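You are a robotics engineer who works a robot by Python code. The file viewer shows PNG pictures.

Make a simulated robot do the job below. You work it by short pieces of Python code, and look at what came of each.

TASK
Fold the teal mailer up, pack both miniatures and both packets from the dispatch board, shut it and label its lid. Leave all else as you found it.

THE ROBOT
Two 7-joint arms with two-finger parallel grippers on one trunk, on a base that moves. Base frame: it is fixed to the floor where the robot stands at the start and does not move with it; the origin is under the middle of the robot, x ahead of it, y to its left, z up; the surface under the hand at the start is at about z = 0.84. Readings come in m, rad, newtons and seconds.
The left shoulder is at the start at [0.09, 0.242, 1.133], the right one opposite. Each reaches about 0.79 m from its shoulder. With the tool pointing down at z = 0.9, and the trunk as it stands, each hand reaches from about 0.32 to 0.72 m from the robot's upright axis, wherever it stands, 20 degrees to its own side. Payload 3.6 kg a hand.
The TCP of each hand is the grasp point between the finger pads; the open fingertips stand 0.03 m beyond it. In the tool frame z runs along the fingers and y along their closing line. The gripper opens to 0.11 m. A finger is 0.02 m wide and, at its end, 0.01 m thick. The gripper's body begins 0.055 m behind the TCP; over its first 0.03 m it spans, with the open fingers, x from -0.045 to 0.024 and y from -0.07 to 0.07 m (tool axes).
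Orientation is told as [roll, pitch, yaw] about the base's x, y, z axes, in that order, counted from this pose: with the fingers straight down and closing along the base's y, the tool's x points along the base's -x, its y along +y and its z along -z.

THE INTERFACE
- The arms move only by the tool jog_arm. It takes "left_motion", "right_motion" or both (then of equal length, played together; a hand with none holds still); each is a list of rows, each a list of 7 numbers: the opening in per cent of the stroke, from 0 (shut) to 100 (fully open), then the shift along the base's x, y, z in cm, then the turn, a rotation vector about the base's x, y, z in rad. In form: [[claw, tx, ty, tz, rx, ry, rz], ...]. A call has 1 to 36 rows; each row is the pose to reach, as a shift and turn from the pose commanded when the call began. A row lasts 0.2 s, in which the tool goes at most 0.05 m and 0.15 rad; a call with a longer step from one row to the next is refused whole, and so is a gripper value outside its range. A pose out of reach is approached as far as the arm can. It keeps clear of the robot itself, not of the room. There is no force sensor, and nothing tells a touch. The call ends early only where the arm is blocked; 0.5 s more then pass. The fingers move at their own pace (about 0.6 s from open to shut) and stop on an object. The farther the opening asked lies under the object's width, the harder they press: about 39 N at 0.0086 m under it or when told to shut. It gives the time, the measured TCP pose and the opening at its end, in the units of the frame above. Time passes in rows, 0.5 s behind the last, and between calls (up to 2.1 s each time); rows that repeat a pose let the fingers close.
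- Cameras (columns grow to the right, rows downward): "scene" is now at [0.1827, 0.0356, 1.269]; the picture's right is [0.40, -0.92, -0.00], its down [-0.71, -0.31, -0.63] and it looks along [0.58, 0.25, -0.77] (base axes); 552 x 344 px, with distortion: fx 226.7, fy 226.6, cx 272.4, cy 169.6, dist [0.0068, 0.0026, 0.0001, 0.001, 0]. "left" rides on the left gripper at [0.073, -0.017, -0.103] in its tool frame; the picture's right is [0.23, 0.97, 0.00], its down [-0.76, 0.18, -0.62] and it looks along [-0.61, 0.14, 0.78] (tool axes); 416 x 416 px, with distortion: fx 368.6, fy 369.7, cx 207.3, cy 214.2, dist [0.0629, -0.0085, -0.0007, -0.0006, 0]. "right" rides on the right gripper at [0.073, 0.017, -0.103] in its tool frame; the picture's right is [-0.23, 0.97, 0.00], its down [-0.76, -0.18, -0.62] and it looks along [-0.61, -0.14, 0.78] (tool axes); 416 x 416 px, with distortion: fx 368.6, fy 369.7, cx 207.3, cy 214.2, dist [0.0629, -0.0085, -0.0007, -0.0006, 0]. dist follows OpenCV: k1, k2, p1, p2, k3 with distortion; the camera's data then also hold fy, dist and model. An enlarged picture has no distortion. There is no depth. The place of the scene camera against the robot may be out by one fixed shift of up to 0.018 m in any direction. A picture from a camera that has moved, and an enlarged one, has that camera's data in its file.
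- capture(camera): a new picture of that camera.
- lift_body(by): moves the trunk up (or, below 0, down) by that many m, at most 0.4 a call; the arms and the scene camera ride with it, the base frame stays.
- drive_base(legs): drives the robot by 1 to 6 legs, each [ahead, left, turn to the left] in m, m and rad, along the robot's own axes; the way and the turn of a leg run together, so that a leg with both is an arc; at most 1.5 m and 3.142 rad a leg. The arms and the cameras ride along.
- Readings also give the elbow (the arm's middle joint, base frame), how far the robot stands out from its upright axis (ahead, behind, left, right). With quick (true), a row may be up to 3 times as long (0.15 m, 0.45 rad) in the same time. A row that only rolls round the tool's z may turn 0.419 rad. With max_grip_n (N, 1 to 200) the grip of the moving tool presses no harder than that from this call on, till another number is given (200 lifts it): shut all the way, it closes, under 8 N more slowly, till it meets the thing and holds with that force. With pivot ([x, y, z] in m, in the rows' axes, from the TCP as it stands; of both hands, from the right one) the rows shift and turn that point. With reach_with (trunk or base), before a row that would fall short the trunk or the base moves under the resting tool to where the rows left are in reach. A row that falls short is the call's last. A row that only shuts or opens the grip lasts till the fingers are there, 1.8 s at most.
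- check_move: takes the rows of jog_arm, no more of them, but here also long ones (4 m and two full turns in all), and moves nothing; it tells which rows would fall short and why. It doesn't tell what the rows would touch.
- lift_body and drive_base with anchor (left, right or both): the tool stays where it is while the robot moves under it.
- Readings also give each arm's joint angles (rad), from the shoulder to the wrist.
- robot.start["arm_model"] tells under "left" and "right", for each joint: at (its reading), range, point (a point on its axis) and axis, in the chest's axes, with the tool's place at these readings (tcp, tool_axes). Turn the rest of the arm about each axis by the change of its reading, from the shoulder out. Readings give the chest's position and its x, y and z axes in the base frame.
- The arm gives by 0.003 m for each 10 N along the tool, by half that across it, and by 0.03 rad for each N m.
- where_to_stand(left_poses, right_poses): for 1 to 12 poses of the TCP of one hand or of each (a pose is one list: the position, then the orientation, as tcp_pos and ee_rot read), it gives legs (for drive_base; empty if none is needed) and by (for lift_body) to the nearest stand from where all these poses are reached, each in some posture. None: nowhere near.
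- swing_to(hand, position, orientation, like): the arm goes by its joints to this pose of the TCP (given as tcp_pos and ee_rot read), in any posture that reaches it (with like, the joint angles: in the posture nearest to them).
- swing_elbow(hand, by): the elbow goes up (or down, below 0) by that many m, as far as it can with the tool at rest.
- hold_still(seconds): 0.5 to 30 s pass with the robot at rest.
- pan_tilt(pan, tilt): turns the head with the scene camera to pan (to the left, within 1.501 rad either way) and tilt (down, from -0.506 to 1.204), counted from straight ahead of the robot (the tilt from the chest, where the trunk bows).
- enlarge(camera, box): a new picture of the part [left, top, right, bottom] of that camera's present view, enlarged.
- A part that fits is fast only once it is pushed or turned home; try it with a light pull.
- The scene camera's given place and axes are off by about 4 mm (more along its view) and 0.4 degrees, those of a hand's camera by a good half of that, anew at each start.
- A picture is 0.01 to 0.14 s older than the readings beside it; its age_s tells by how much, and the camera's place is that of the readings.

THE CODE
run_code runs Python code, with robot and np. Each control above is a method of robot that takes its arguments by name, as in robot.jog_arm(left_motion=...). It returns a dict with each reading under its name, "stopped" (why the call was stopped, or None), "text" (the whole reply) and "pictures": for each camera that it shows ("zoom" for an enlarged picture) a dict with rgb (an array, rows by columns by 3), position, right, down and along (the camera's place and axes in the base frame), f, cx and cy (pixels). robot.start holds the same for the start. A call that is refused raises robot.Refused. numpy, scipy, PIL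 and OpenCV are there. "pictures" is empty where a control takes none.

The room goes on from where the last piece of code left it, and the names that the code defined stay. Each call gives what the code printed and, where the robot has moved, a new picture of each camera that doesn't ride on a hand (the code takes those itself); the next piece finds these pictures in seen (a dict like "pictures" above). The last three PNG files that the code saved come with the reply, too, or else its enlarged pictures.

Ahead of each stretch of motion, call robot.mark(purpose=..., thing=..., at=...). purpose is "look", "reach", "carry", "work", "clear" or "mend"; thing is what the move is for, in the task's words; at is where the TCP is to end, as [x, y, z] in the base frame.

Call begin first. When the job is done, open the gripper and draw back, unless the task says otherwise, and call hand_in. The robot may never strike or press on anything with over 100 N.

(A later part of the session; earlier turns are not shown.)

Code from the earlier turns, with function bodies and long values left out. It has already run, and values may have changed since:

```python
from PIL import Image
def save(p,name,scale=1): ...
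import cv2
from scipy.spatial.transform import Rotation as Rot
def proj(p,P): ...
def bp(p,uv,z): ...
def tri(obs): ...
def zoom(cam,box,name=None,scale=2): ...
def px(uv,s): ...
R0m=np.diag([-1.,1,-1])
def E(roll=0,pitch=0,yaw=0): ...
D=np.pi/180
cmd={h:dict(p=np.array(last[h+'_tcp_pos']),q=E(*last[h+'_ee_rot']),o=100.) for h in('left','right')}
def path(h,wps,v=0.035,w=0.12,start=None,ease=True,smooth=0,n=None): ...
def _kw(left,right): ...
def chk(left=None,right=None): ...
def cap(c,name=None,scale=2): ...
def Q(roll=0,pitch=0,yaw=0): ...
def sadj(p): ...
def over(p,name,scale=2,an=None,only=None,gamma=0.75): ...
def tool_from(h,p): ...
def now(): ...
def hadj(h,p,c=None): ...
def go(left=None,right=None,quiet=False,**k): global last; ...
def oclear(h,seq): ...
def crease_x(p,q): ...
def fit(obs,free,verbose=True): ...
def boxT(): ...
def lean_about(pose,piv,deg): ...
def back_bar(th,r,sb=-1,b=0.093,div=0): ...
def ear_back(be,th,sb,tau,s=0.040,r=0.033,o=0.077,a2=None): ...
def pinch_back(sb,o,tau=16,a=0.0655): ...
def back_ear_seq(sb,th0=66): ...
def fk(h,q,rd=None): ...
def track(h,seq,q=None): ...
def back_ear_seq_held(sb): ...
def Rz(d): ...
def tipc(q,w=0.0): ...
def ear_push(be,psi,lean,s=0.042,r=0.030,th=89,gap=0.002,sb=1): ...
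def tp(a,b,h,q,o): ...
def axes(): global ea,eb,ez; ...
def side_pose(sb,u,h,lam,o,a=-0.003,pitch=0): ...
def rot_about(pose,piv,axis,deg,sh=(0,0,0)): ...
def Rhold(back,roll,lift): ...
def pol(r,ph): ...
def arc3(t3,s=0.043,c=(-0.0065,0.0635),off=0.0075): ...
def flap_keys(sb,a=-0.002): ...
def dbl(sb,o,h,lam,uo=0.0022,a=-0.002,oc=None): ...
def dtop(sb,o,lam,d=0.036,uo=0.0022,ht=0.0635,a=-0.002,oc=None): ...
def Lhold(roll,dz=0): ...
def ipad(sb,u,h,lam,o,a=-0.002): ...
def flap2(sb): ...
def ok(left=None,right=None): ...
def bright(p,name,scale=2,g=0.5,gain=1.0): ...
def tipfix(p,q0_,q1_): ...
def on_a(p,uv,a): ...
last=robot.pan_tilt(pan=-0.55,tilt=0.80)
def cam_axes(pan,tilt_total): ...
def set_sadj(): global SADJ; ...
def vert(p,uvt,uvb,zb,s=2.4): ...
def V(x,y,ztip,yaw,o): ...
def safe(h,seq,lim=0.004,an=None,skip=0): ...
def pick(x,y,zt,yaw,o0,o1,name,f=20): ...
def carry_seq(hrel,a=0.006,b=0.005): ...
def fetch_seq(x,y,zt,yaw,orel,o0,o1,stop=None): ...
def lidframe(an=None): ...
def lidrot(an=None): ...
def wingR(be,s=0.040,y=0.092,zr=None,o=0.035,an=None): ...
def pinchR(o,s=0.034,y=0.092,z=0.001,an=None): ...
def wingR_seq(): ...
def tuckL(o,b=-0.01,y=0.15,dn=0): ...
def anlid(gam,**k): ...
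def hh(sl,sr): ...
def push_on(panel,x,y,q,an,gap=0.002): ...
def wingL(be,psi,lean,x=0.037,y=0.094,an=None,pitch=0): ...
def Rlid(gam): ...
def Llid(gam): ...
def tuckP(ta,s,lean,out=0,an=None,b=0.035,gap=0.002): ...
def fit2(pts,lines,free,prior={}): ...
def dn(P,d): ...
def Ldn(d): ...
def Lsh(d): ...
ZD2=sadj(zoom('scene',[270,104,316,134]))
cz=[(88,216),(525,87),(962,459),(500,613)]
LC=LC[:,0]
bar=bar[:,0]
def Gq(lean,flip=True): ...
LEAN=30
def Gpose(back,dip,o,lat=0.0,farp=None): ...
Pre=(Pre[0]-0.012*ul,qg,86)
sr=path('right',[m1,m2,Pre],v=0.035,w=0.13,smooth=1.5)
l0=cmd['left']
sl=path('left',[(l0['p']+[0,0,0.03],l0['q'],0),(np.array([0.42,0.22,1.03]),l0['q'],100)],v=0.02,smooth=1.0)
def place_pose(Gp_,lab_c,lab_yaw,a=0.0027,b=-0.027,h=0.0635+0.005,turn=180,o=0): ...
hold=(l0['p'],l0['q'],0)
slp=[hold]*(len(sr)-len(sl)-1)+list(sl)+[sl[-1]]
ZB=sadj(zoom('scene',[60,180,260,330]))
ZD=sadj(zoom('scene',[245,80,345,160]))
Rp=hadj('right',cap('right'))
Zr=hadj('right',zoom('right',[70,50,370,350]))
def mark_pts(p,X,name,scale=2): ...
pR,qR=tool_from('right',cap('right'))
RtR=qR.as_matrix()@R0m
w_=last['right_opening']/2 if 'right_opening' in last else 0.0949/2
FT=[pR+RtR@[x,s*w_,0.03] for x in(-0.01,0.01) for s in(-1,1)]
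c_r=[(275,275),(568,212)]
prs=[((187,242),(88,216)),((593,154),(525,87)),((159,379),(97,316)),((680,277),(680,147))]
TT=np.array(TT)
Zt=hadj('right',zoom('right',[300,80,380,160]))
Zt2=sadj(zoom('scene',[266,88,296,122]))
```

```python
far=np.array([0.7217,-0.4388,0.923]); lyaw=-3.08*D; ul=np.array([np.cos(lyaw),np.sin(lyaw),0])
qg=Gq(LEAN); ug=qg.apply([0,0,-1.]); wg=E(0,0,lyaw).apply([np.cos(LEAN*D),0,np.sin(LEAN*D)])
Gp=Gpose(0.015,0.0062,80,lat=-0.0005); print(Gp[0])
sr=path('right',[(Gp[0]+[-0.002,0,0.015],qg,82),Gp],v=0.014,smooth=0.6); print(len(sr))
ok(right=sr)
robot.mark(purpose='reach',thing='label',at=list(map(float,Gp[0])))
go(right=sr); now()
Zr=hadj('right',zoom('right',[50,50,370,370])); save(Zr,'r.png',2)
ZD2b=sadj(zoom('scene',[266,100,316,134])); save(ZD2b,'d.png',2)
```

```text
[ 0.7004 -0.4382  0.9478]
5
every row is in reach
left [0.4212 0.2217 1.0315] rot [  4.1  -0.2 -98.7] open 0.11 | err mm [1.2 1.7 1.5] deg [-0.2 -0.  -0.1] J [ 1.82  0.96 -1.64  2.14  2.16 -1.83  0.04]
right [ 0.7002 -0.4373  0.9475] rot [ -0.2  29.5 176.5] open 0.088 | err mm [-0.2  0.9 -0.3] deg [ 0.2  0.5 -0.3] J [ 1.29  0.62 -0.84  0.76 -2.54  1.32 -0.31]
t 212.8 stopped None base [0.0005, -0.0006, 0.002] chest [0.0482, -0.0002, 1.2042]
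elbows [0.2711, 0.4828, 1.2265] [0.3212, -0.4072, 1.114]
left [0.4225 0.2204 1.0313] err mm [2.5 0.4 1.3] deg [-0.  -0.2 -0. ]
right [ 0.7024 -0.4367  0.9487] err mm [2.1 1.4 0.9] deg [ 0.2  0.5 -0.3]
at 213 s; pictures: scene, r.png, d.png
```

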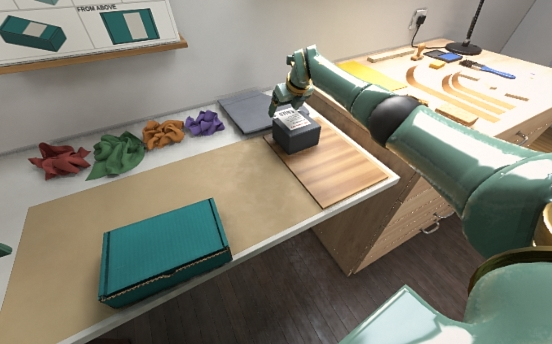

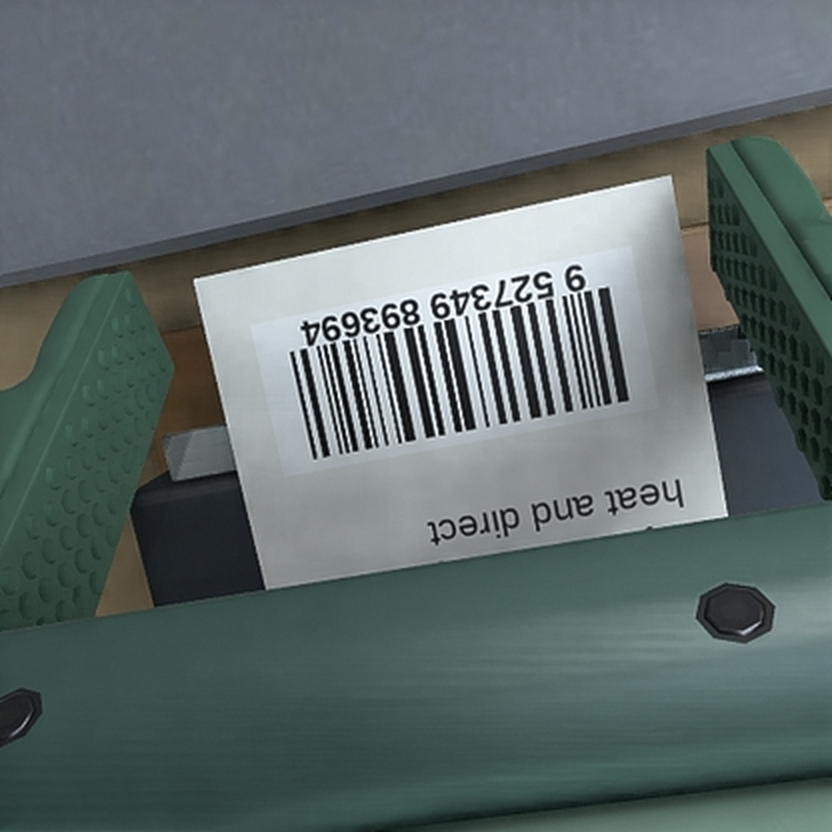

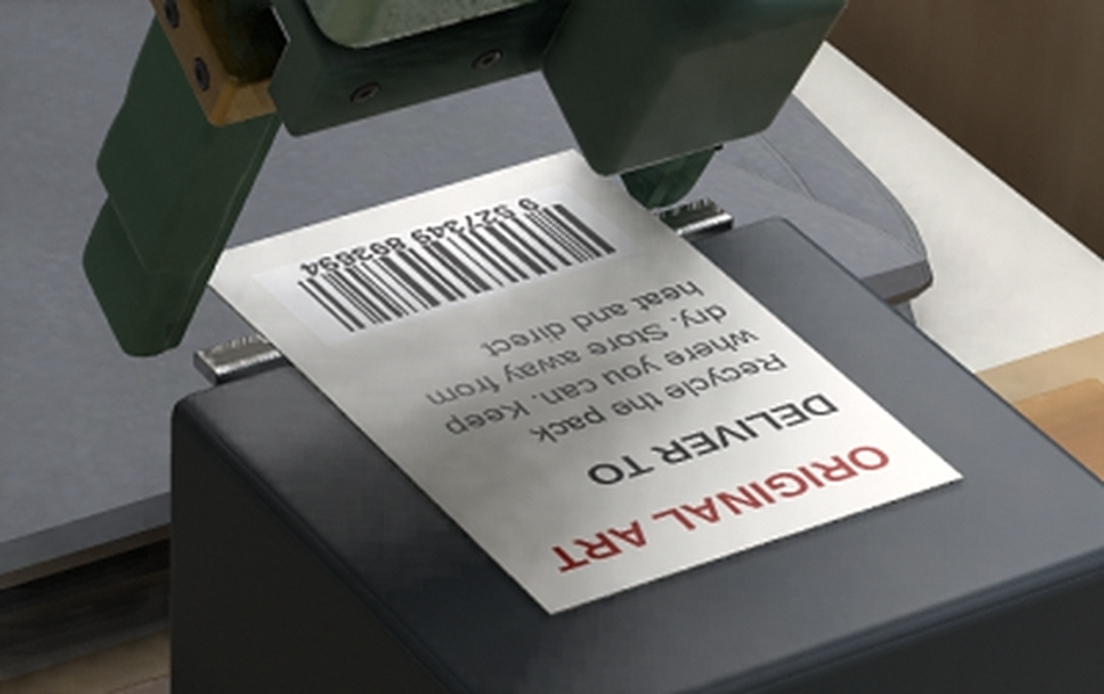

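```python
pR,qR=tool_from('right',cap('right')); RtR=qR.as_matrix()@R0m
for z in(0.920,0.9215,0.923,0.9245):
    P=np.array([bp(Zr,px(u,2),z)[0] for u in[(193,279),(670,176)]]); print(z,np.round(P,4).tolist(),round(np.linalg.norm(P[0]-P[1]),4),np.round((P-pR)@RtR,4).tolist())
FT=np.array([pR+RtR@[x,s*0.044,0.03] for x in(-0.01,0.01) for s in(-1,1)]); print(np.round(FT,4))
# scene-only relative measure: rear inner corner of the left pad, seen from both cameras
Xf,res=tri([(Zr,px((173,368),2)),(ZD2b,px((178,346),2))]); print('pad corner',np.round(Xf,4),res)
Xb,res=tri([(Zr,px((162,436),2)),(ZD2b,px((194,351),2))]); print('bar corner',np.round(Xb,4),res)
Xl,res=tri([(Zr,px((670,176),2)),(ZD2b,px((575,149),2))]); print('label corner',np.round(Xl,4),res)
mark_pts(Zr,FT,'r.png'); mark_pts(ZD2b,FT,'d.png')
```

```text
0.92 [[0.7236, -0.4003, 0.92], [0.7194, -0.4776, 0.92]] 0.0774 [[0.0023, -0.0374, 0.0344], [0.0028, 0.0399, 0.0344]]
0.9215 [[0.7235, -0.4009, 0.9215], [0.7193, -0.4774, 0.9215]] 0.0767 [[0.003, -0.0369, 0.0331], [0.0035, 0.0397, 0.033]]
0.923 [[0.7234, -0.4014, 0.923], [0.7193, -0.4772, 0.923]] 0.0759 [[0.0037, -0.0364, 0.0317], [0.0041, 0.0395, 0.0317]]
0.9245 [[0.7233, -0.4019, 0.9245], [0.7192, -0.4769, 0.9245]] 0.0752 [[0.0044, -0.0359, 0.0304], [0.0048, 0.0393, 0.0303]]
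[[ 0.7111 -0.393   0.9178]
 [ 0.7059 -0.4809  0.9175]
 [ 0.7285 -0.3941  0.9277]
 [ 0.7233 -0.4819  0.9273]]
pad corner [ 0.7102 -0.3923  0.9185] [array([0.8, 0.4]), array([-0.9, -0.4])]
bar corner [ 0.7001 -0.3892  0.9241] [array([0.4, 0.2]), array([-0.6, -0.2])]
label corner [ 0.719  -0.4775  0.9237] [array([1.6, 0.5]), array([-1.6,  0. ])]
at 213 s; pictures: r.png, d.png
```

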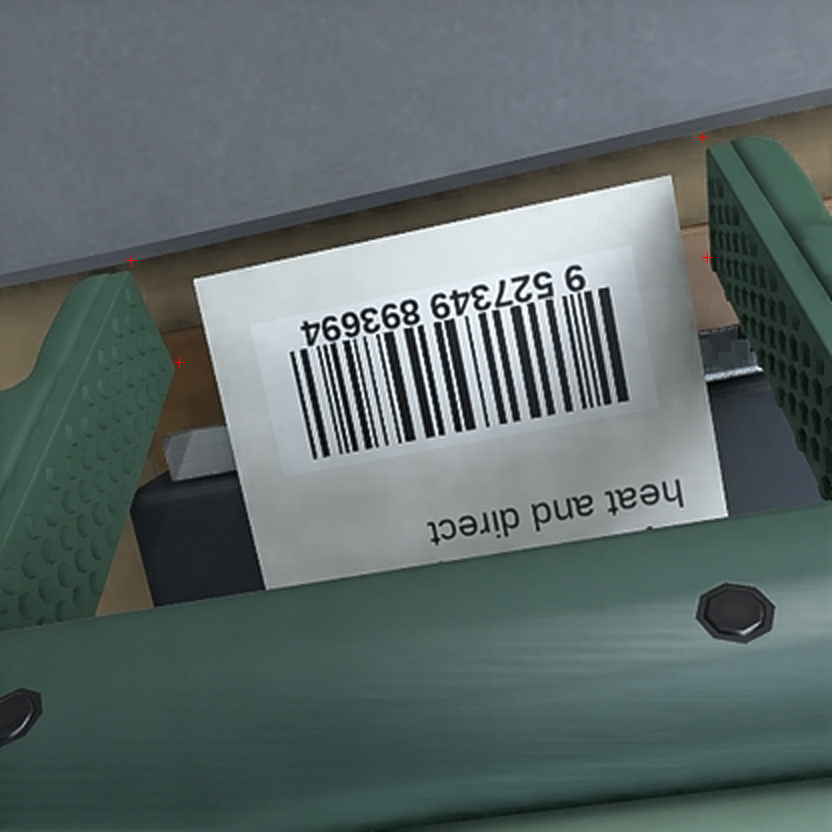

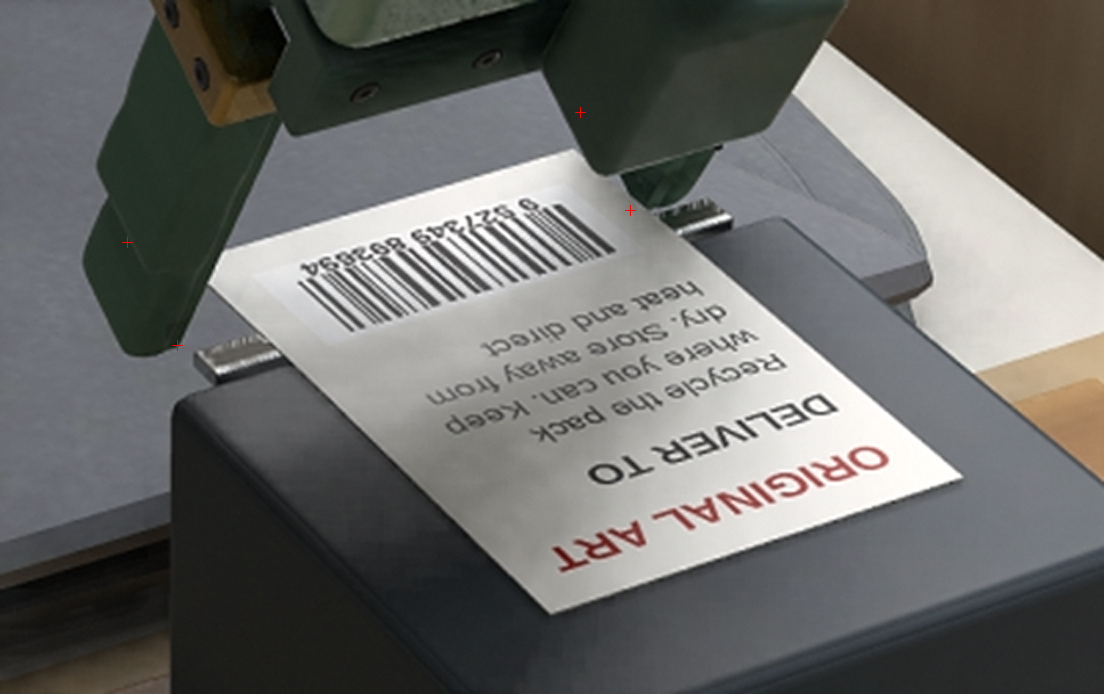

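```python
G2=(Gp[0]+[-0.002,-0.0013,-0.001],qg,64)
sr=[(Gp[0]+(G2[0]-Gp[0])*min(1,f*2),qg,80+(64-80)*f) for f in(0.25,0.5,0.7,0.85,1.0)]
ok(right=sr)
go(right=sr,max_grip_n=8); now()
Zr=hadj('right',zoom('right',[50,50,370,370])); save(Zr,'r.png',2)
ZD2b=sadj(zoom('scene',[266,100,316,134])); save(ZD2b,'d.png',2)
```

```text
every row is in reach
left [0.4212 0.2216 1.0315] rot [  4.1  -0.2 -98.7] open 0.11 | err mm [1.2 1.6 1.5] deg [-0.2 -0.  -0.1] J [ 1.82  0.96 -1.64  2.14  2.16 -1.83  0.04]
right [ 0.6981 -0.4399  0.9483] rot [  0.1  30.  176.8] open 0.0757 | err mm [-0.3 -0.4  1.5] deg [-0.1  0.  -0.2] J [ 1.27  0.64 -0.84  0.8  -2.54  1.32 -0.3 ]
t 214.6 stopped None base [0.0005, -0.0006, 0.002] chest [0.0482, -0.0003, 1.2042]
elbows [0.2702, 0.4775, 1.2231] [0.3172, -0.4082, 1.1091]
left [0.4225 0.2203 1.0313] err mm [2.5 0.3 1.3] deg [-0.  -0.2 -0. ]
right [ 0.6995 -0.4387  0.9488] err mm [1.1 0.8 2. ] deg [ 0.1  0.1 -0.4]
at 215 s; pictures: scene, r.png, d.png
```

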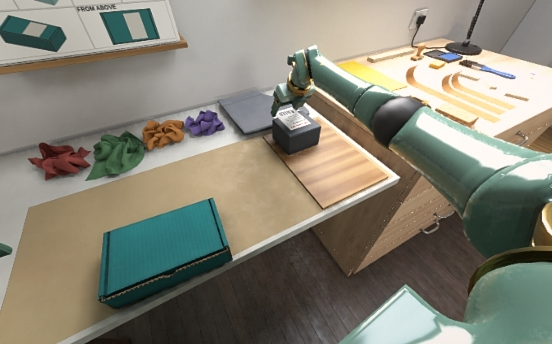

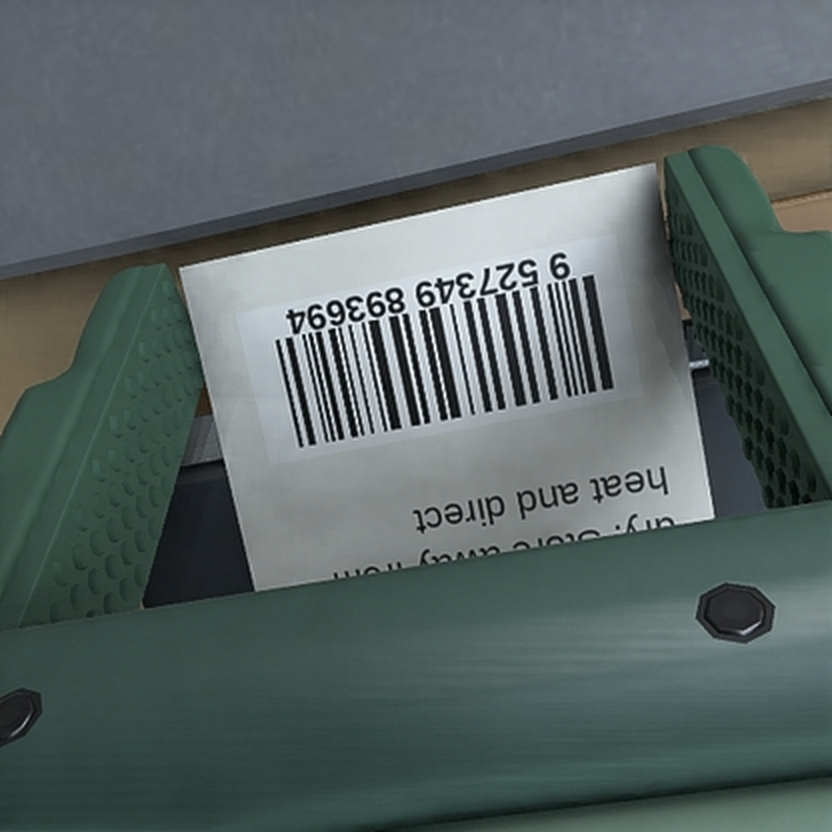

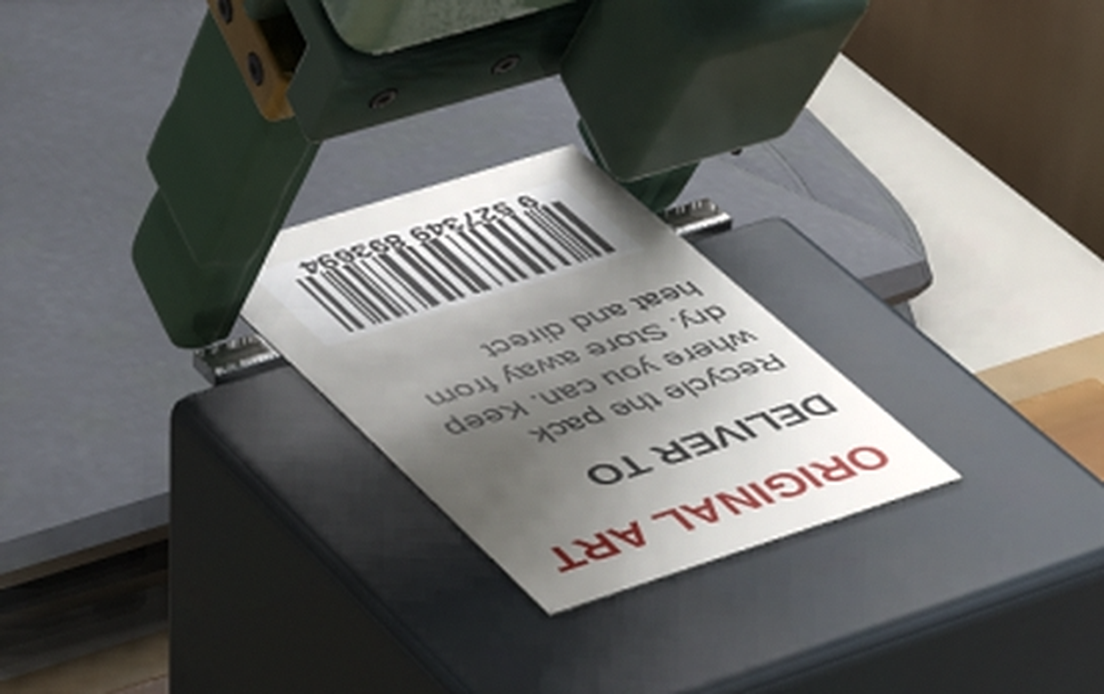

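```python
el=np.cross([0,0,1.],ul)
tabc=far-0.011*ul
def Peel(dx,dz,ang): 
    return rot_about(G2,tabc,el,-ang,sh=dx*ul+np.array([0,0,dz]))
print(Peel(0,0,10)[1].apply([0,0,-1.]))
sr=path('right',[Peel(-0.0005,0.006,5),Peel(-0.0015,0.014,10)],v=0.005,w=0.06); print(len(sr))
ok(right=sr)
robot.mark(purpose='work',thing='label',at=list(map(float,sr[-1][0])))
go(right=sr); now()
Zr=hadj('right',zoom('right',[50,50,370,370])); save(Zr,'r.png',2)
ZD2b=sadj(zoom('scene',[262,92,326,146])); save(ZD2b,'d.png',2)
```

```text
[ 0.6419 -0.0345 -0.766 ]
5
every row is in reach
left [0.4212 0.2219 1.0315] rot [  4.1  -0.2 -98.7] open 0.11 | err mm [1.2 1.9 1.5] deg [-0.2 -0.  -0.1] J [ 1.82  0.96 -1.64  2.14  2.16 -1.83  0.04]
right [ 0.6937 -0.439   0.959 ] rot [ -0.5  39.4 176.2] open 0.0683 | err mm [0.8 0.2 0.7] deg [ 0.4  0.6 -0.4] J [ 1.13  0.75 -0.76  1.06 -2.57  1.18 -0.12]
t 216.2 stopped None base [0.0005, -0.0006, 0.002] chest [0.0482, -0.0001, 1.2042]
elbows [0.2685, 0.4789, 1.2248] [0.2839, -0.4379, 1.0873]
left [0.4225 0.2206 1.0312] err mm [2.5 0.6 1.2] deg [-0.  -0.2 -0. ]
right [ 0.6944 -0.437   0.9585] err mm [1.4 2.2 0.2] deg [ 0.5  0.3 -0.3]
at 216 s; pictures: scene, r.png, d.png
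```

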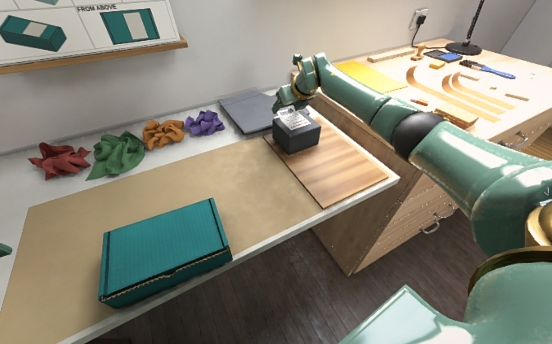

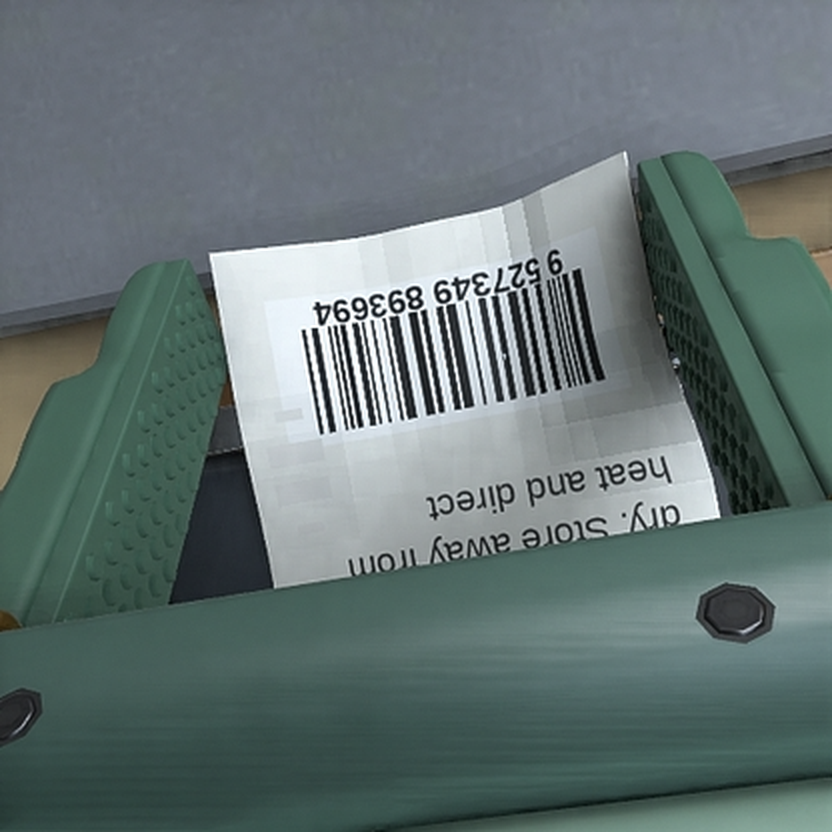

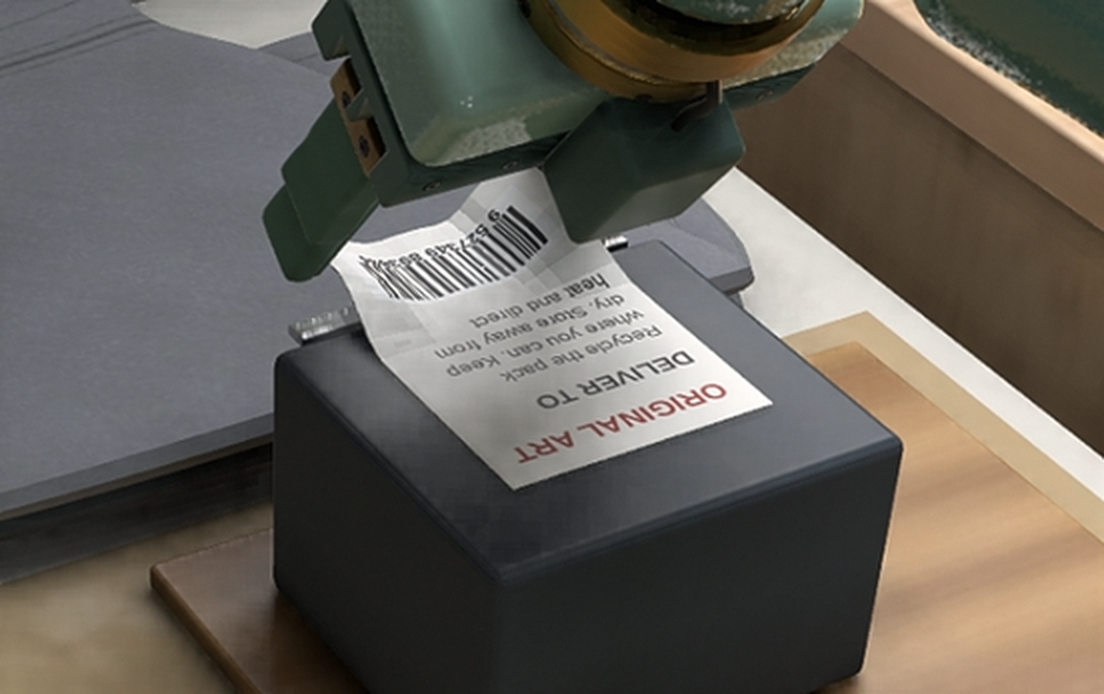

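```python
Z1=hadj('right',zoom('right',[120,100,340,320])); 
g=Z1['rgb'].astype(float).mean(2); lo,hi=120,250
Image.fromarray(cv2.resize(np.clip((g-lo)/(hi-lo)*255,0,255).astype(np.uint8),None,fx=2.4,fy=2.4,interpolation=cv2.INTER_CUBIC)).save('r.png')
Z2=sadj(zoom('scene',[270,102,316,133])); save(Z2,'d.png',2.4)
Tt,pts,axs=fk('right',np.array(last['right_joint angles'])); print(np.round(pts,3),np.round(Tt[:3,3],3))
print(last['text'])
```

```text
[[ 0.067 -0.174  1.202]
 [ 0.068 -0.242  1.202]
 [ 0.125 -0.306  1.165]
 [ 0.283 -0.44   1.088]
 [ 0.378 -0.454  1.084]
 [ 0.571 -0.432  1.106]
 [ 0.606 -0.434  1.064]] [ 0.692 -0.438  0.96 ]
time_s: 216.2
left_tcp_pos: [0.4212, 0.2219, 1.0315]
left_ee_rot: [0.071, -0.003, -1.723]
left_opening: 0.11
left_joint angles: [1.824, 0.955, -1.642, 2.14, 2.162, -1.834, 0.04]
left_elbow: [0.2685, 0.4789, 1.2248]
right_tcp_pos: [0.6937, -0.439, 0.959]
right_ee_rot: [-0.008, 0.687, 3.076]
right_opening: 0.0683
right_joint angles: [1.131, 0.749, -0.763, 1.063, -2.566, 1.18, -0.122]
right_elbow: [0.2839, -0.4379, 1.0873]
right joints allow a turn about the tool's z of: [3.316, -3.142]
trunk travel left (down, up): [-0.319, 0.444]
robot x, y, heading: [0.0005, -0.0006, 0.002]
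stands out: [0.722, 0.273, 0.543, 0.515]
chest position: [0.0482, -0.0001, 1.2042]
chest axes: [[0.9911, 0.0002, -0.1331], [-0.0002, 1.0, 0.0], [0.1331, 0.0, 0.9911]]
head pan, tilt: [-0.55, 0.799]
at 216 s; pictures: r.png, d.png
```

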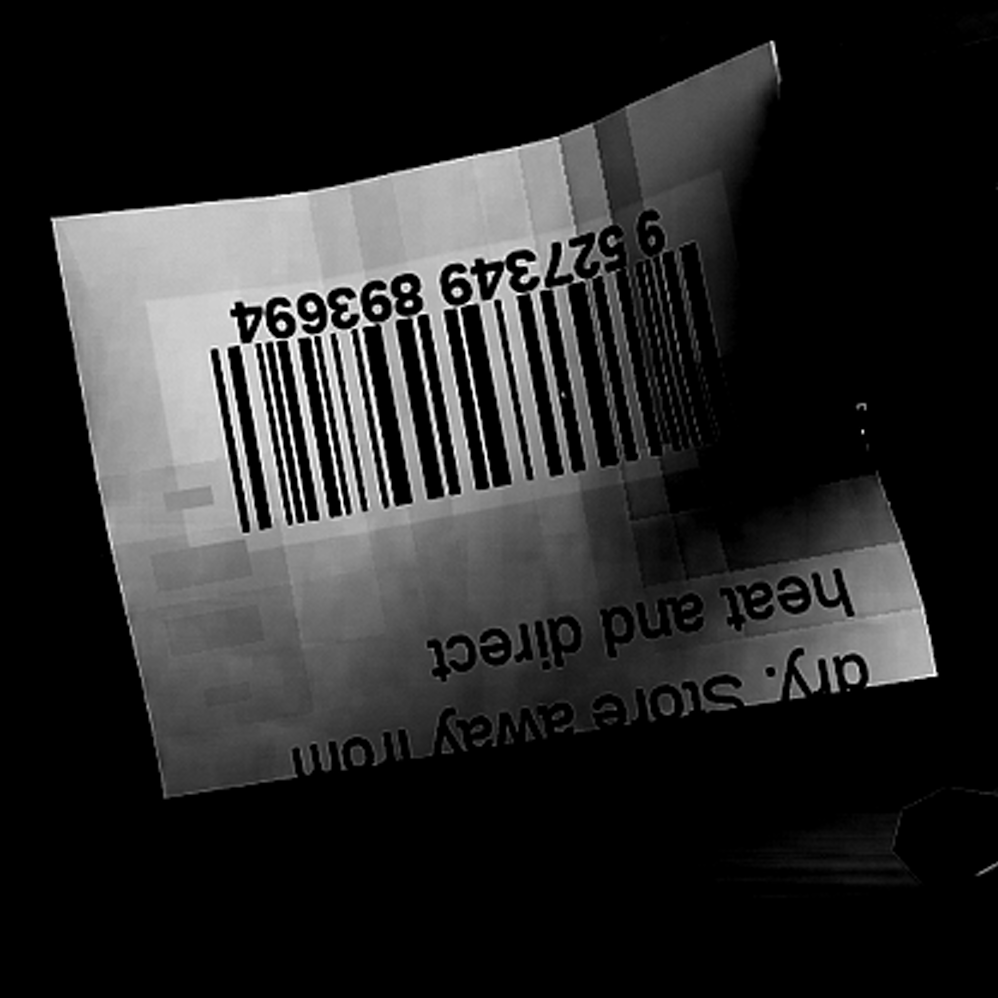

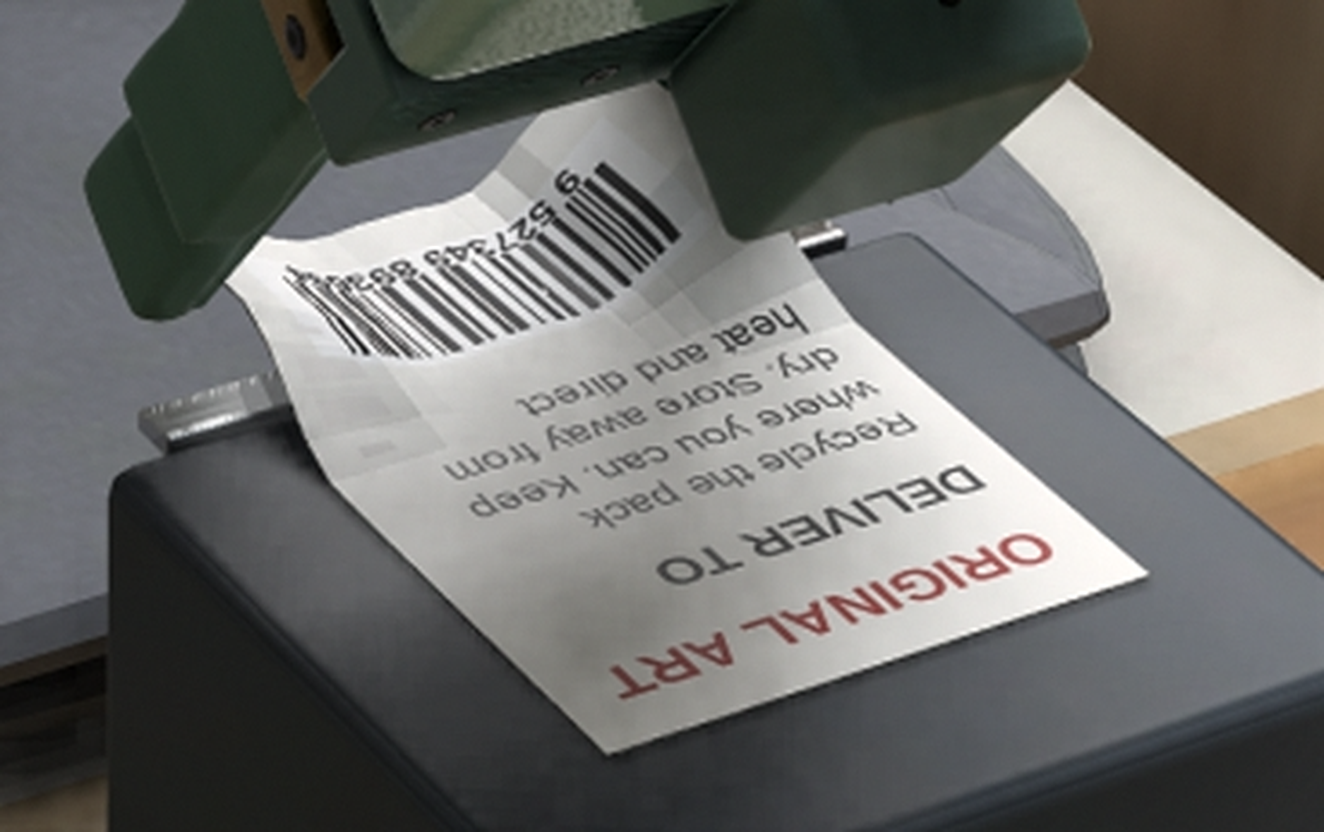

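```python
print({k:robot.start[k] for k in robot.start if 'chest' in k or 'trunk' in k})
def frameQ(u,xt):
    u=np.array(u,float); u/=np.linalg.norm(u); xt=np.array(xt,float); xt-=u*(xt@u); xt/=np.linalg.norm(xt)
    Rt=np.stack([xt,np.cross(u,xt),u],1); return Rot.from_matrix(Rt@R0m.T)
def Pinch(lam,yaw,camfar,o,beyond=0.008,depth=0.048,dz=0.0,back=0.0):
    # fingers point along -el, leaning down by lam, turned by yaw toward +ul; finger centre line 'beyond' short of the label's far edge
    uh=-el*np.cos(yaw*D)+ul*np.sin(yaw*D); u=uh*np.cos(lam*D)+np.array([0,0,-np.sin(lam*D)])
    xt=np.cross([0,0,1.],uh)*(1 if camfar else -1)
    q=frameQ(u,xt); edge=far+0.038*el-beyond*ul
    tip=edge+uh*depth+np.array([0,0,0.001+dz])
    return (tip-(0.03+back)*u,q,o)
def aslist(P): return list(map(float,np.r_[P[0],P[1].as_euler('xyz')]))
print(np.round(E(*Pinch(10,3,True,0)[1].as_euler('xyz')).as_matrix()-Pinch(10,3,True,0)[1].as_matrix(),3).max())
for camfar in(True,False):
    Pk=Pinch(10,3,camfar,30); Pl=place_pose(Pk,far-0.057*ul,lyaw,h=0.0635+0.016)
    print(camfar,np.round(aslist(Pk),3),np.round(aslist(Pl),3),np.round(Pk[1].as_matrix()@R0m[:,0],2))
    print(robot.where_to_stand(right_poses=[aslist(Pk),aslist(Pinch(10,3,camfar,30,back=0.06))])['text'])
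    print(robot.where_to_stand(right_poses=[aslist(Pk),aslist(Pinch(10,3,camfar,30,back=0.06)),aslist(Pl)])['text'])
    print(robot.check_move(**_kw(None,[Pk]))['text'])
```

```text
{'trunk travel left (down, up)': [-0.25, 0.513], 'chest position': [0.0712, 0.0007, 1.1368], 'chest axes': [[0.9805, 0.0, -0.1965], [0.0, 1.0, -0.0002], [0.1965, 0.0002, 0.9805]]}
0.0
True [ 0.716 -0.419  0.929  1.396  0.     3.14 ] [ 0.4   -0.017  0.929  1.396  0.    -0.091] [ 1. -0.  0.]
legs: [[0.15, 0.0, 0.0]]
by: -0.1
legs: [[0.15, 0.0, 0.0], [0.0, 0.0, 0.524]]
by: 0.0
right hand would fall short: row 1 (row 1: the arm is stretched; short by 0.019 m and 0.663 rad; the last pose is in reach with the trunk moved by -0.25 m; with reach_with the robot looks for a place from which the rows are in reach)
False [ 0.716 -0.419  0.929 -1.396  0.    -0.001] [ 0.4   -0.017  0.929 -1.396  0.     3.051] [-1.  0.  0.]
legs: [[0.15, 0.0, 0.0]]
by: -0.1
legs: [[0.15, 0.0, 0.0], [0.0, 0.0, 0.524]]
by: 0.0
right hand would fall short: row 1 (row 1: joint 5 at its end (1 is at the shoulder); short by 0.034 m and 2.147 rad; the last pose is in reach with the trunk moved by -0.25 m; with reach_with the robot looks for a place from which the rows are in reach)
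at 216 s; pictures: scene
```

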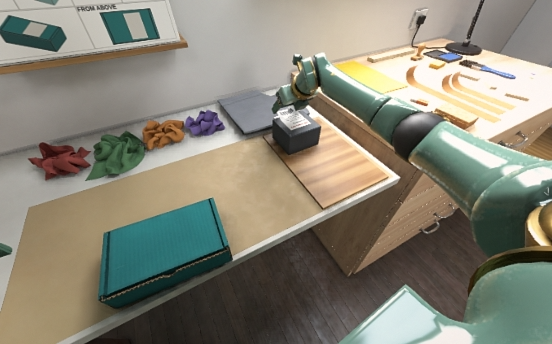

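```python
def rd_at(h):
    pit=0.198-0.92*h-0.9*h*h
    return {'chest position':[0.0712-0.345*h-0.5*h*h,0,1.1368+0.98*h],'chest axes':E(0,pit,0).as_matrix().T.tolist()}
def track2(h,seq,q,rds):
    q=np.array(q,float); out=[]
    for (p,Qq,o),rd in zip(seq,rds):
        for it in range(30):
            Tt,pts,axs=fk(h,q,rd); e=np.r_[p-Tt[:3,3],Rot.from_matrix(Qq.as_matrix()@R0m@Tt[:3,:3].T).as_rotvec()]
            J=np.r_[np.cross(axs,Tt[:3,3]-pts).T,axs.T]; dq=J.T@np.linalg.solve(J@J.T+1e-5*np.eye(6),e); q=q+dq*min(1,0.15/max(1e-9,np.abs(dq).max()))
        out.append((q.copy(),fk(h,q,rd)[1],np.linalg.norm(e[:3])))
    return out
def pr(tr,k=4):
    for q,e,er in tr[::k]+tr[-1:]: print(np.round(q,2),'elb',np.round(e[3],3),'wr',np.round(e[5],3),round(er,4))
LAM,YW=12,6
Pk=Pinch(LAM,YW,True,30); Pb=Pinch(LAM,YW,True,30,back=0.065)
r0=cmd['right']; cur=(r0['p'],r0['q'],64)
up=(r0['p']+[-0.005,0,0.03],r0['q'],76)
Ph=Pinch(22,28,True,34,back=0.08); Ph=(np.array([0.655,-0.345,1.0]),Ph[1],34)
s1=path('right',[up,Ph],v=0.03,w=0.13,smooth=1.0); print(len(s1))
t1=track2('right',s1,last['right_joint angles'],[last]*len(s1)); pr(t1)
print(oclear('right',s1[3:])); chk(right=s1)
hs=np.linspace(0.07,-0.13,6); t2=track2('right',[Ph]*6,t1[-1][0],[rd_at(h) for h in hs]); print('lower'); pr(t2,6)
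l0=cmd['left']; tl=track2('left',[(l0['p'],l0['q'],0)]*6,last['left_joint angles'],[rd_at(h) for h in hs]); print('left'); pr(tl,6)
s3=path('right',[Pb,Pk],v=0.03,w=0.1,start=Ph); t3=track2('right',s3,t2[-1][0],[rd_at(-0.13)]*len(s3)); print('in'); pr(t3)
Pl=place_pose(Pk,far-0.057*ul,lyaw,h=0.0635+0.016)
Pu=(Pk[0]+[-0.01,0,0.07],Pk[1],0); Pm=(np.array([0.62,-0.22,1.03]),E(0,0,88*D)*Pk[1],0)
s4=path('right',[Pu,Pm,(Pl[0]+[0,0,0.06],Pl[1],0),Pl],v=0.03,w=0.1,start=Pk,smooth=2); t4=track2('right',s4,t3[-1][0],[rd_at(-0.13)]*len(s4)); print('carry',len(s4)); pr(t4)
```

```text
13
[ 1.14  0.76 -0.76  1.09 -2.57  1.2  -0.12] elb [ 0.281 -0.443  1.091] wr [ 0.569 -0.433  1.115] 0.0
[ 1.29  0.75 -1.05  1.25 -2.94  1.52 -0.07] elb [ 0.298 -0.436  1.116] wr [ 0.573 -0.348  1.138] 0.0
[ 1.44  0.61 -1.42  1.26 -3.28  1.88 -0.2 ] elb [ 0.331 -0.398  1.137] wr [ 0.58  -0.252  1.113] 0.0
[ 1.54  0.45 -1.74  1.17 -3.48  2.16 -0.38] elb [ 0.357 -0.351  1.15 ] wr [ 0.581 -0.185  1.071] 0.0
[ 1.54  0.45 -1.74  1.17 -3.48  2.16 -0.38] elb [ 0.357 -0.351  1.15 ] wr [ 0.581 -0.185  1.071] 0.0
{'dispenser': 0.021, 'stand': 0.533, 'tray': 0.559, 'zmin': 0.946}
every row is in reach
lower
[ 1.53  0.44 -1.73  1.14 -3.48  2.14 -0.38] elb [ 0.354 -0.347  1.15 ] wr [ 0.581 -0.185  1.071] 0.0
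[ 2.23  0.61 -1.88  1.59 -3.44  2.6  -0.77] elb [ 0.384 -0.397  1.091] wr [ 0.581 -0.185  1.071] 0.0
left
[ 1.81  0.94 -1.65  2.12  2.15 -1.83  0.04] elb [0.27  0.477 1.224] wr [0.407 0.222 1.22 ] 0.0
[ 2.54  0.93 -1.58  2.08  2.92 -2.23  0.29] elb [0.292 0.473 1.133] wr [0.407 0.222 1.22 ] 0.0
in
[ 2.22  0.57 -1.9   1.53 -3.46  2.61 -0.77] elb [ 0.39  -0.388  1.089] wr [ 0.592 -0.183  1.063] 0.0
[ 1.97  0.21 -1.96  0.75 -3.51  2.54 -0.74] elb [ 0.437 -0.28   1.024] wr [ 0.701 -0.17   0.985] 0.0
[ 1.91  0.32 -1.87  0.72 -3.51  2.35 -0.65] elb [ 0.431 -0.313  1.008] wr [ 0.707 -0.233  0.97 ] 0.0
carry 37
[ 1.94  0.33 -1.88  0.75 -3.51  2.38 -0.67] elb [ 0.43  -0.316  1.016] wr [ 0.705 -0.233  0.982] 0.0
[ 2.15  0.49 -1.95  1.21 -3.53  2.51 -0.76] elb [ 0.406 -0.365  1.073] wr [ 0.651 -0.214  1.043] 0.0
[ 2.19  0.67 -1.86  1.69 -3.55  2.38 -0.71] elb [ 0.378 -0.414  1.077] wr [ 0.564 -0.194  1.051] 0.0
[ 2.13  0.82 -1.7   2.   -3.47  2.11 -0.67] elb [ 0.354 -0.45   1.059] wr [ 0.493 -0.196  1.059] 0.0
[ 2.04  0.94 -1.54  2.19 -3.27  1.72 -0.64] elb [ 0.33  -0.477  1.039] wr [ 0.446 -0.213  1.066] 0.0
[ 1.96  1.06 -1.43  2.34 -3.03  1.31 -0.62] elb [ 0.302 -0.5    1.023] wr [ 0.408 -0.234  1.064] 0.0
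[ 1.9   1.15 -1.39  2.45 -2.76  0.89 -0.65] elb [ 0.279 -0.515  1.013] wr [ 0.38  -0.247  1.054] 0.0
[ 1.93  1.15 -1.46  2.47 -2.37  0.49 -0.86] elb [ 0.279 -0.515  1.016] wr [ 0.376 -0.244  1.043] 0.0
[ 2.1   1.04 -1.71  2.43 -1.38  0.18 -1.74] elb [ 0.305 -0.496  1.042] wr [ 0.388 -0.219  1.03 ] 0.0
[ 1.78  0.98 -1.61  2.41 -1.24  0.22 -2.14] elb [ 0.324 -0.484  0.984] wr [ 0.391 -0.203  0.969] 0.0
[ 1.78  0.98 -1.61  2.41 -1.24  0.22 -2.14] elb [ 0.324 -0.484  0.984] wr [ 0.391 -0.203  0.969] 0.0
at 216 s; pictures: scene
```

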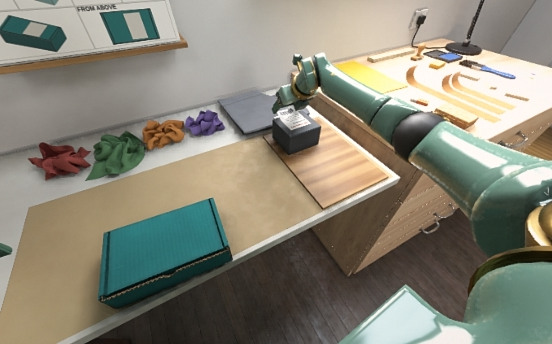

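```python
RG=np.array(robot.start['arm_model']['right']['range'])
def swivel(h,P,q,rd,step=0.12,n=14):
    res=[]
    for sg in(1,-1):
        qq=np.array(q,float); prev=None; br=[]
        for i in range(n):
            Tt,pts,axs=fk(h,qq,rd); J=np.r_[np.cross(axs,Tt[:3,3]-pts).T,axs.T]; nv=np.linalg.svd(J)[2][-1]
            nv=nv*(np.sign(nv@prev) if prev is not None else sg*np.sign(nv[2])); prev=nv
            qq,e,er=track2(h,[P],qq+step*nv,[rd])[0]; br.append((qq,e,er))
        res=res+br if sg==1 else br[::-1]+res
    return res
for nm,P,q,rd in(('pinch low',Pk,t3[-1][0],rd_at(-0.13)),('hover high',Ph,t1[-1][0],last)):
    print(nm)
    for q_,e,er in swivel('right',P,q,rd,0.25,11): print(np.round(q_,2),'elb',np.round(e[3],3),'ok' if((q_>RG[:,0])&(q_<RG[:,1])).all() else '')
```

```text
pinch low
[ 2.14 -0.12 -3.44  0.72 -1.56  1.6  -0.1 ] elb [ 0.433 -0.213  1.06 ] 
[ 2.16 -0.07 -3.29  0.72 -1.74  1.67 -0.1 ] elb [ 0.433 -0.224  1.063] 
[ 2.16 -0.02 -3.15  0.72 -1.92  1.74 -0.12] elb [ 0.434 -0.237  1.064] 
[ 2.16  0.03 -3.    0.72 -2.1   1.82 -0.15] elb [ 0.434 -0.249  1.063] 
[ 2.15  0.08 -2.86  0.72 -2.28  1.89 -0.19] elb [ 0.434 -0.26   1.061] 
[ 2.13  0.13 -2.72  0.72 -2.46  1.97 -0.23] elb [ 0.434 -0.271  1.056] 
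[ 2.1   0.18 -2.58  0.72 -2.63  2.05 -0.29] elb [ 0.433 -0.281  1.051] 
[ 2.07  0.21 -2.43  0.72 -2.81  2.12 -0.35] elb [ 0.433 -0.29   1.044] ok
[ 2.04  0.25 -2.29  0.72 -2.99  2.18 -0.42] elb [ 0.433 -0.297  1.036] 
[ 2.    0.28 -2.15  0.72 -3.16  2.25 -0.49] elb [ 0.432 -0.304  1.027] 
[ 1.96  0.3  -2.01  0.72 -3.34  2.3  -0.57] elb [ 0.432 -0.309  1.018] 
[ 1.86  0.33 -1.72  0.72 -3.69  2.39 -0.73] elb [ 0.431 -0.315  0.997] 
[ 1.81  0.33 -1.56  0.72 -3.86  2.42 -0.8 ] elb [ 0.43  -0.316  0.985] 
[ 1.76  0.33 -1.4   0.72 -4.03  2.44 -0.87] elb [ 0.429 -0.315  0.974] 
[ 1.7   0.31 -1.24  0.72 -4.19  2.43 -0.93] elb [ 0.429 -0.312  0.962] 
[ 1.65  0.29 -1.06  0.72 -4.35  2.41 -0.97] elb [ 0.428 -0.307  0.95 ] 
[ 1.6   0.26 -0.88  0.72 -4.5   2.36 -1.  ] elb [ 0.427 -0.299  0.938] 
[ 1.55  0.21 -0.7   0.72 -4.64  2.3  -1.02] elb [ 0.426 -0.289  0.928] 
[ 1.52  0.16 -0.52  0.72 -4.78  2.22 -1.02] elb [ 0.426 -0.277  0.919] 
[ 1.49  0.1  -0.33  0.72 -4.91  2.13 -1.  ] elb [ 0.425 -0.264  0.913] 
[ 1.47  0.04 -0.15  0.72 -5.04  2.04 -0.98] elb [ 0.425 -0.25   0.909] 
[ 1.47 -0.02  0.02  0.72 -5.16  1.94 -0.95] elb [ 0.424 -0.235  0.908] 
hover high
[ 2.02 -0.16 -3.2   1.17 -1.78  1.18  0.46] elb [ 0.37  -0.193  1.269] 
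[ 2.02 -0.08 -3.07  1.17 -1.94  1.29  0.43] elb [ 0.372 -0.214  1.27 ] 
[ 2.01 -0.   -2.95  1.17 -2.1   1.4   0.38] elb [ 0.374 -0.235  1.267] 
[ 1.99  0.07 -2.82  1.17 -2.26  1.51  0.33] elb [ 0.375 -0.256  1.262] 
[ 1.96  0.15 -2.69  1.17 -2.41  1.61  0.26] elb [ 0.375 -0.275  1.254] 
[ 1.92  0.21 -2.56  1.17 -2.57  1.71  0.18] elb [ 0.374 -0.292  1.243] ok
[ 1.87  0.27 -2.43  1.17 -2.72  1.8   0.1 ] elb [ 0.373 -0.308  1.231] ok
[ 1.82  0.32 -2.3   1.17 -2.87  1.89  0.01] elb [ 0.37  -0.321  1.217] 
[ 1.76  0.37 -2.16  1.17 -3.03  1.97 -0.08] elb [ 0.368 -0.332  1.201] 
[ 1.69  0.4  -2.02  1.17 -3.18  2.04 -0.18] elb [ 0.365 -0.34   1.185] 
[ 1.62  0.43 -1.88  1.17 -3.33  2.11 -0.28] elb [ 0.361 -0.347  1.168] 
[ 1.46  0.45 -1.59  1.17 -3.63  2.21 -0.48] elb [ 0.352 -0.352  1.132] 
[ 1.38  0.45 -1.44  1.17 -3.78  2.23 -0.58] elb [ 0.347 -0.351  1.113] 
[ 1.3   0.43 -1.28  1.17 -3.92  2.25 -0.67] elb [ 0.342 -0.347  1.094] 
[ 1.22  0.4  -1.12  1.17 -4.06  2.24 -0.76] elb [ 0.336 -0.34   1.074] 
[ 1.14  0.36 -0.95  1.17 -4.2   2.21 -0.83] elb [ 0.33  -0.329  1.055] 
[ 1.06  0.3  -0.77  1.17 -4.33  2.15 -0.89] elb [ 0.324 -0.314  1.037] 
[ 1.    0.22 -0.6   1.17 -4.44  2.07 -0.94] elb [ 0.318 -0.295  1.021] 
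[ 0.95  0.14 -0.43  1.17 -4.55  1.97 -0.97] elb [ 0.312 -0.272  1.008] 
[ 0.91  0.04 -0.27  1.17 -4.65  1.86 -0.98] elb [ 0.307 -0.246  1.   ] 
[ 0.89 -0.06 -0.1   1.17 -4.74  1.73 -0.98] elb [ 0.303 -0.22   0.996] 
[ 0.89 -0.16  0.06  1.17 -4.84  1.6  -0.97] elb [ 0.301 -0.193  0.998]
at 216 s; pictures: none, as the robot has not moved
```

```python
RGL=np.array(robot.start['arm_model']['left']['range']); print(np.round(RGL,2).tolist())
print('left rest low')
for q_,e,er in swivel('left',(l0['p'],l0['q'],0),tl[-1][0],rd_at(-0.13),0.2,4): print(np.round(q_,2),'elb',np.round(e[3],3),'ok' if((q_>RGL[:,0])&(q_<RGL[:,1])).all() else '')
for nm,qq in(('vert-90',Q(0,0,-90)),('lean -y 25',Q(-25,0,-90)),('lean -y 25, yaw0',Q(-25,0,0)),('vert 0',Q(0,0,0)),('lean -y20 +x15',Q(-20,-15,-90))):
    Pp=tp(0.04,-0.027,0.064,qq,0); s=path('left',[Pp],v=0.03,w=0.1); t=track2('left',s,tl[-1][0],[rd_at(-0.13)]*len(s)); print(nm,np.round(qq.apply([0,0,-1.]),2)); pr(t,99)
```

```text
[[-1.15, 2.97], [-0.4, 2.57], [-2.57, 2.57], [0.03, 2.51], [-2.86, 2.86], [-2.86, 2.86], [-3.0, 3.0]]
left rest low
[ 2.93  0.86 -2.06  2.08  2.85 -1.89 -0.06] elb [0.247 0.462 1.191] ok
[ 2.83  0.89 -1.94  2.08  2.86 -1.98  0.03] elb [0.259 0.467 1.176] ok
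[ 2.73  0.91 -1.82  2.08  2.87 -2.06  0.12] elb [0.271 0.471 1.161] 
[ 2.63  0.92 -1.7   2.08  2.89 -2.14  0.2 ] elb [0.282 0.473 1.147] 
[ 2.44  0.92 -1.47  2.08  2.95 -2.32  0.38] elb [0.303 0.473 1.12 ] 
[ 2.35  0.92 -1.36  2.08  3.   -2.42  0.48] elb [0.312 0.471 1.107] 
[ 2.27  0.9  -1.26  2.08  3.05 -2.51  0.58] elb [0.321 0.469 1.095] 
[ 2.2   0.89 -1.17  2.08  3.12 -2.62  0.69] elb [0.329 0.466 1.084] 
vert-90 [ 0.  0. -1.]
[ 2.52  0.89 -1.58  2.08  2.89 -2.21  0.3 ] elb [0.301 0.466 1.135] wr [0.411 0.211 1.215] 0.0
[ 2.22  0.19 -1.59  1.61  2.55 -1.96  0.35] elb [0.42  0.27  1.109] wr [ 0.489 -0.01   1.127] 0.0
lean -y 25 [-0.06 -0.42 -0.91]
[ 2.5   0.91 -1.56  2.07  2.89 -2.19  0.29] elb [0.3   0.469 1.131] wr [0.411 0.215 1.215] 0.0
[ 2.    0.45 -1.4   1.79  2.37 -1.62  0.13] elb [0.417 0.351 1.046] wr [0.502 0.082 1.107] 0.0
lean -y 25, yaw0 [-0.06 -0.42 -0.91]
[ 2.53  0.91 -1.59  2.07  2.91 -2.21  0.32] elb [0.296 0.47  1.135] wr [0.411 0.218 1.217] 0.0
[ 2.35  0.44 -1.83  1.79  2.54 -1.24  1.4 ] elb [0.391 0.348 1.132] wr [0.502 0.082 1.107] 0.0
vert 0 [ 0.  0. -1.]
[ 2.53  0.91 -1.59  2.08  2.9  -2.21  0.33] elb [0.296 0.469 1.136] wr [0.409 0.216 1.217] 0.0
[ 2.51  0.13 -1.95  1.61  2.68 -1.57  1.59] elb [0.383 0.254 1.182] wr [ 0.489 -0.01   1.127] 0.0
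lean -y20 +x15 [ 0.19 -0.37 -0.91]
[ 2.51  0.91 -1.56  2.08  2.88 -2.19  0.29] elb [0.299 0.469 1.131] wr [0.409 0.215 1.215] 0.0
[ 2.03  0.46 -1.4   1.99  2.08 -1.6   0.28] elb [0.414 0.354 1.054] wr [0.446 0.072 1.107] 0.0
at 216 s; pictures: none, as the robot has not moved
```

```python
r0=cmd['right']; l0=cmd['left']
Rup=(r0['p']+[-0.012,0.012,0.04],E(-8*D,0,0)*r0['q'],80)
sr=[(r0['p'],r0['q'],74)]+path('right',[(r0['p']+[-0.002,0,0.02],r0['q'],80),Rup],v=0.016,smooth=0.6,start=(r0['p'],r0['q'],76))
Lrdy=(np.array([0.45,0.17,1.02]),Q(-22,0,-90),40)
sl=path('left',[Lrdy],v=0.02,w=0.1); print(len(sl),len(sr))
ok(left=sl+[sl[-1]]*(len(sr)-len(sl)),right=sr+[sr[-1]]*(len(sl)-len(sr)))
t=track2('left',sl,last['left_joint angles'],[last]*len(sl)); t=track2('left',[Lrdy]*6,t[-1][0],[rd_at(h) for h in hs]); pr(t,9)
t=track2('right',sr,last['right_joint angles'],[last]*len(sr)); t=track2('right',[Rup]*6,t[-1][0],[rd_at(h) for h in hs]); pr(t,9)
robot.mark(purpose='mend',thing='label',at=list(map(float,Rup[0])))
go(left=sl,right=sr)
Zr=hadj('right',zoom('right',[50,50,370,370])); save(Zr,'r.png',2)
ZD2b=sadj(zoom('scene',[262,92,326,146])); save(ZD2b,'d.png',2)
```

```text
6 6
every row is in reach
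[ 1.63  0.9  -1.5   1.9   2.25 -1.56 -0.28] elb [0.281 0.467 1.189] wr [0.46  0.24  1.196] 0.0
[ 2.25  0.91 -1.39  1.95  2.82 -1.94  0.09] elb [0.323 0.471 1.087] wr [0.46  0.24  1.196] 0.0
[ 1.18  0.8  -0.85  1.23 -2.73  1.31 -0.05] elb [ 0.276 -0.45   1.104] wr [ 0.559 -0.4    1.142] 0.0
[ 1.72  0.96 -0.88  1.49 -2.74  1.86 -0.25] elb [ 0.325 -0.484  0.993] wr [ 0.559 -0.4    1.142] 0.0
left [0.4492 0.1706 1.0192] rot [ -0.2 -22.1 -98. ] open 0.0438 | err mm [-0.8  0.6 -0.8] deg [-0.   0.2  0.2] J [ 1.62  0.9  -1.5   1.92  2.24 -1.56 -0.27]
right [ 0.6792 -0.4276  0.9983] rot [  10.    39.6 -176.9] open 0.0883 | err mm [-1.7 -0.4  0. ] deg [ 0.3  0.4 -0.3] J [ 1.21  0.83 -0.93  1.26 -2.69  1.29  0.  ]
t 217.9 stopped None base [0.0005, -0.0006, 0.002] chest [0.047, 0.0001, 1.2071]
elbows [0.2832, 0.4685, 1.1898] [0.2737, -0.457, 1.1113]
at 218 s; pictures: scene, r.png, d.png
```

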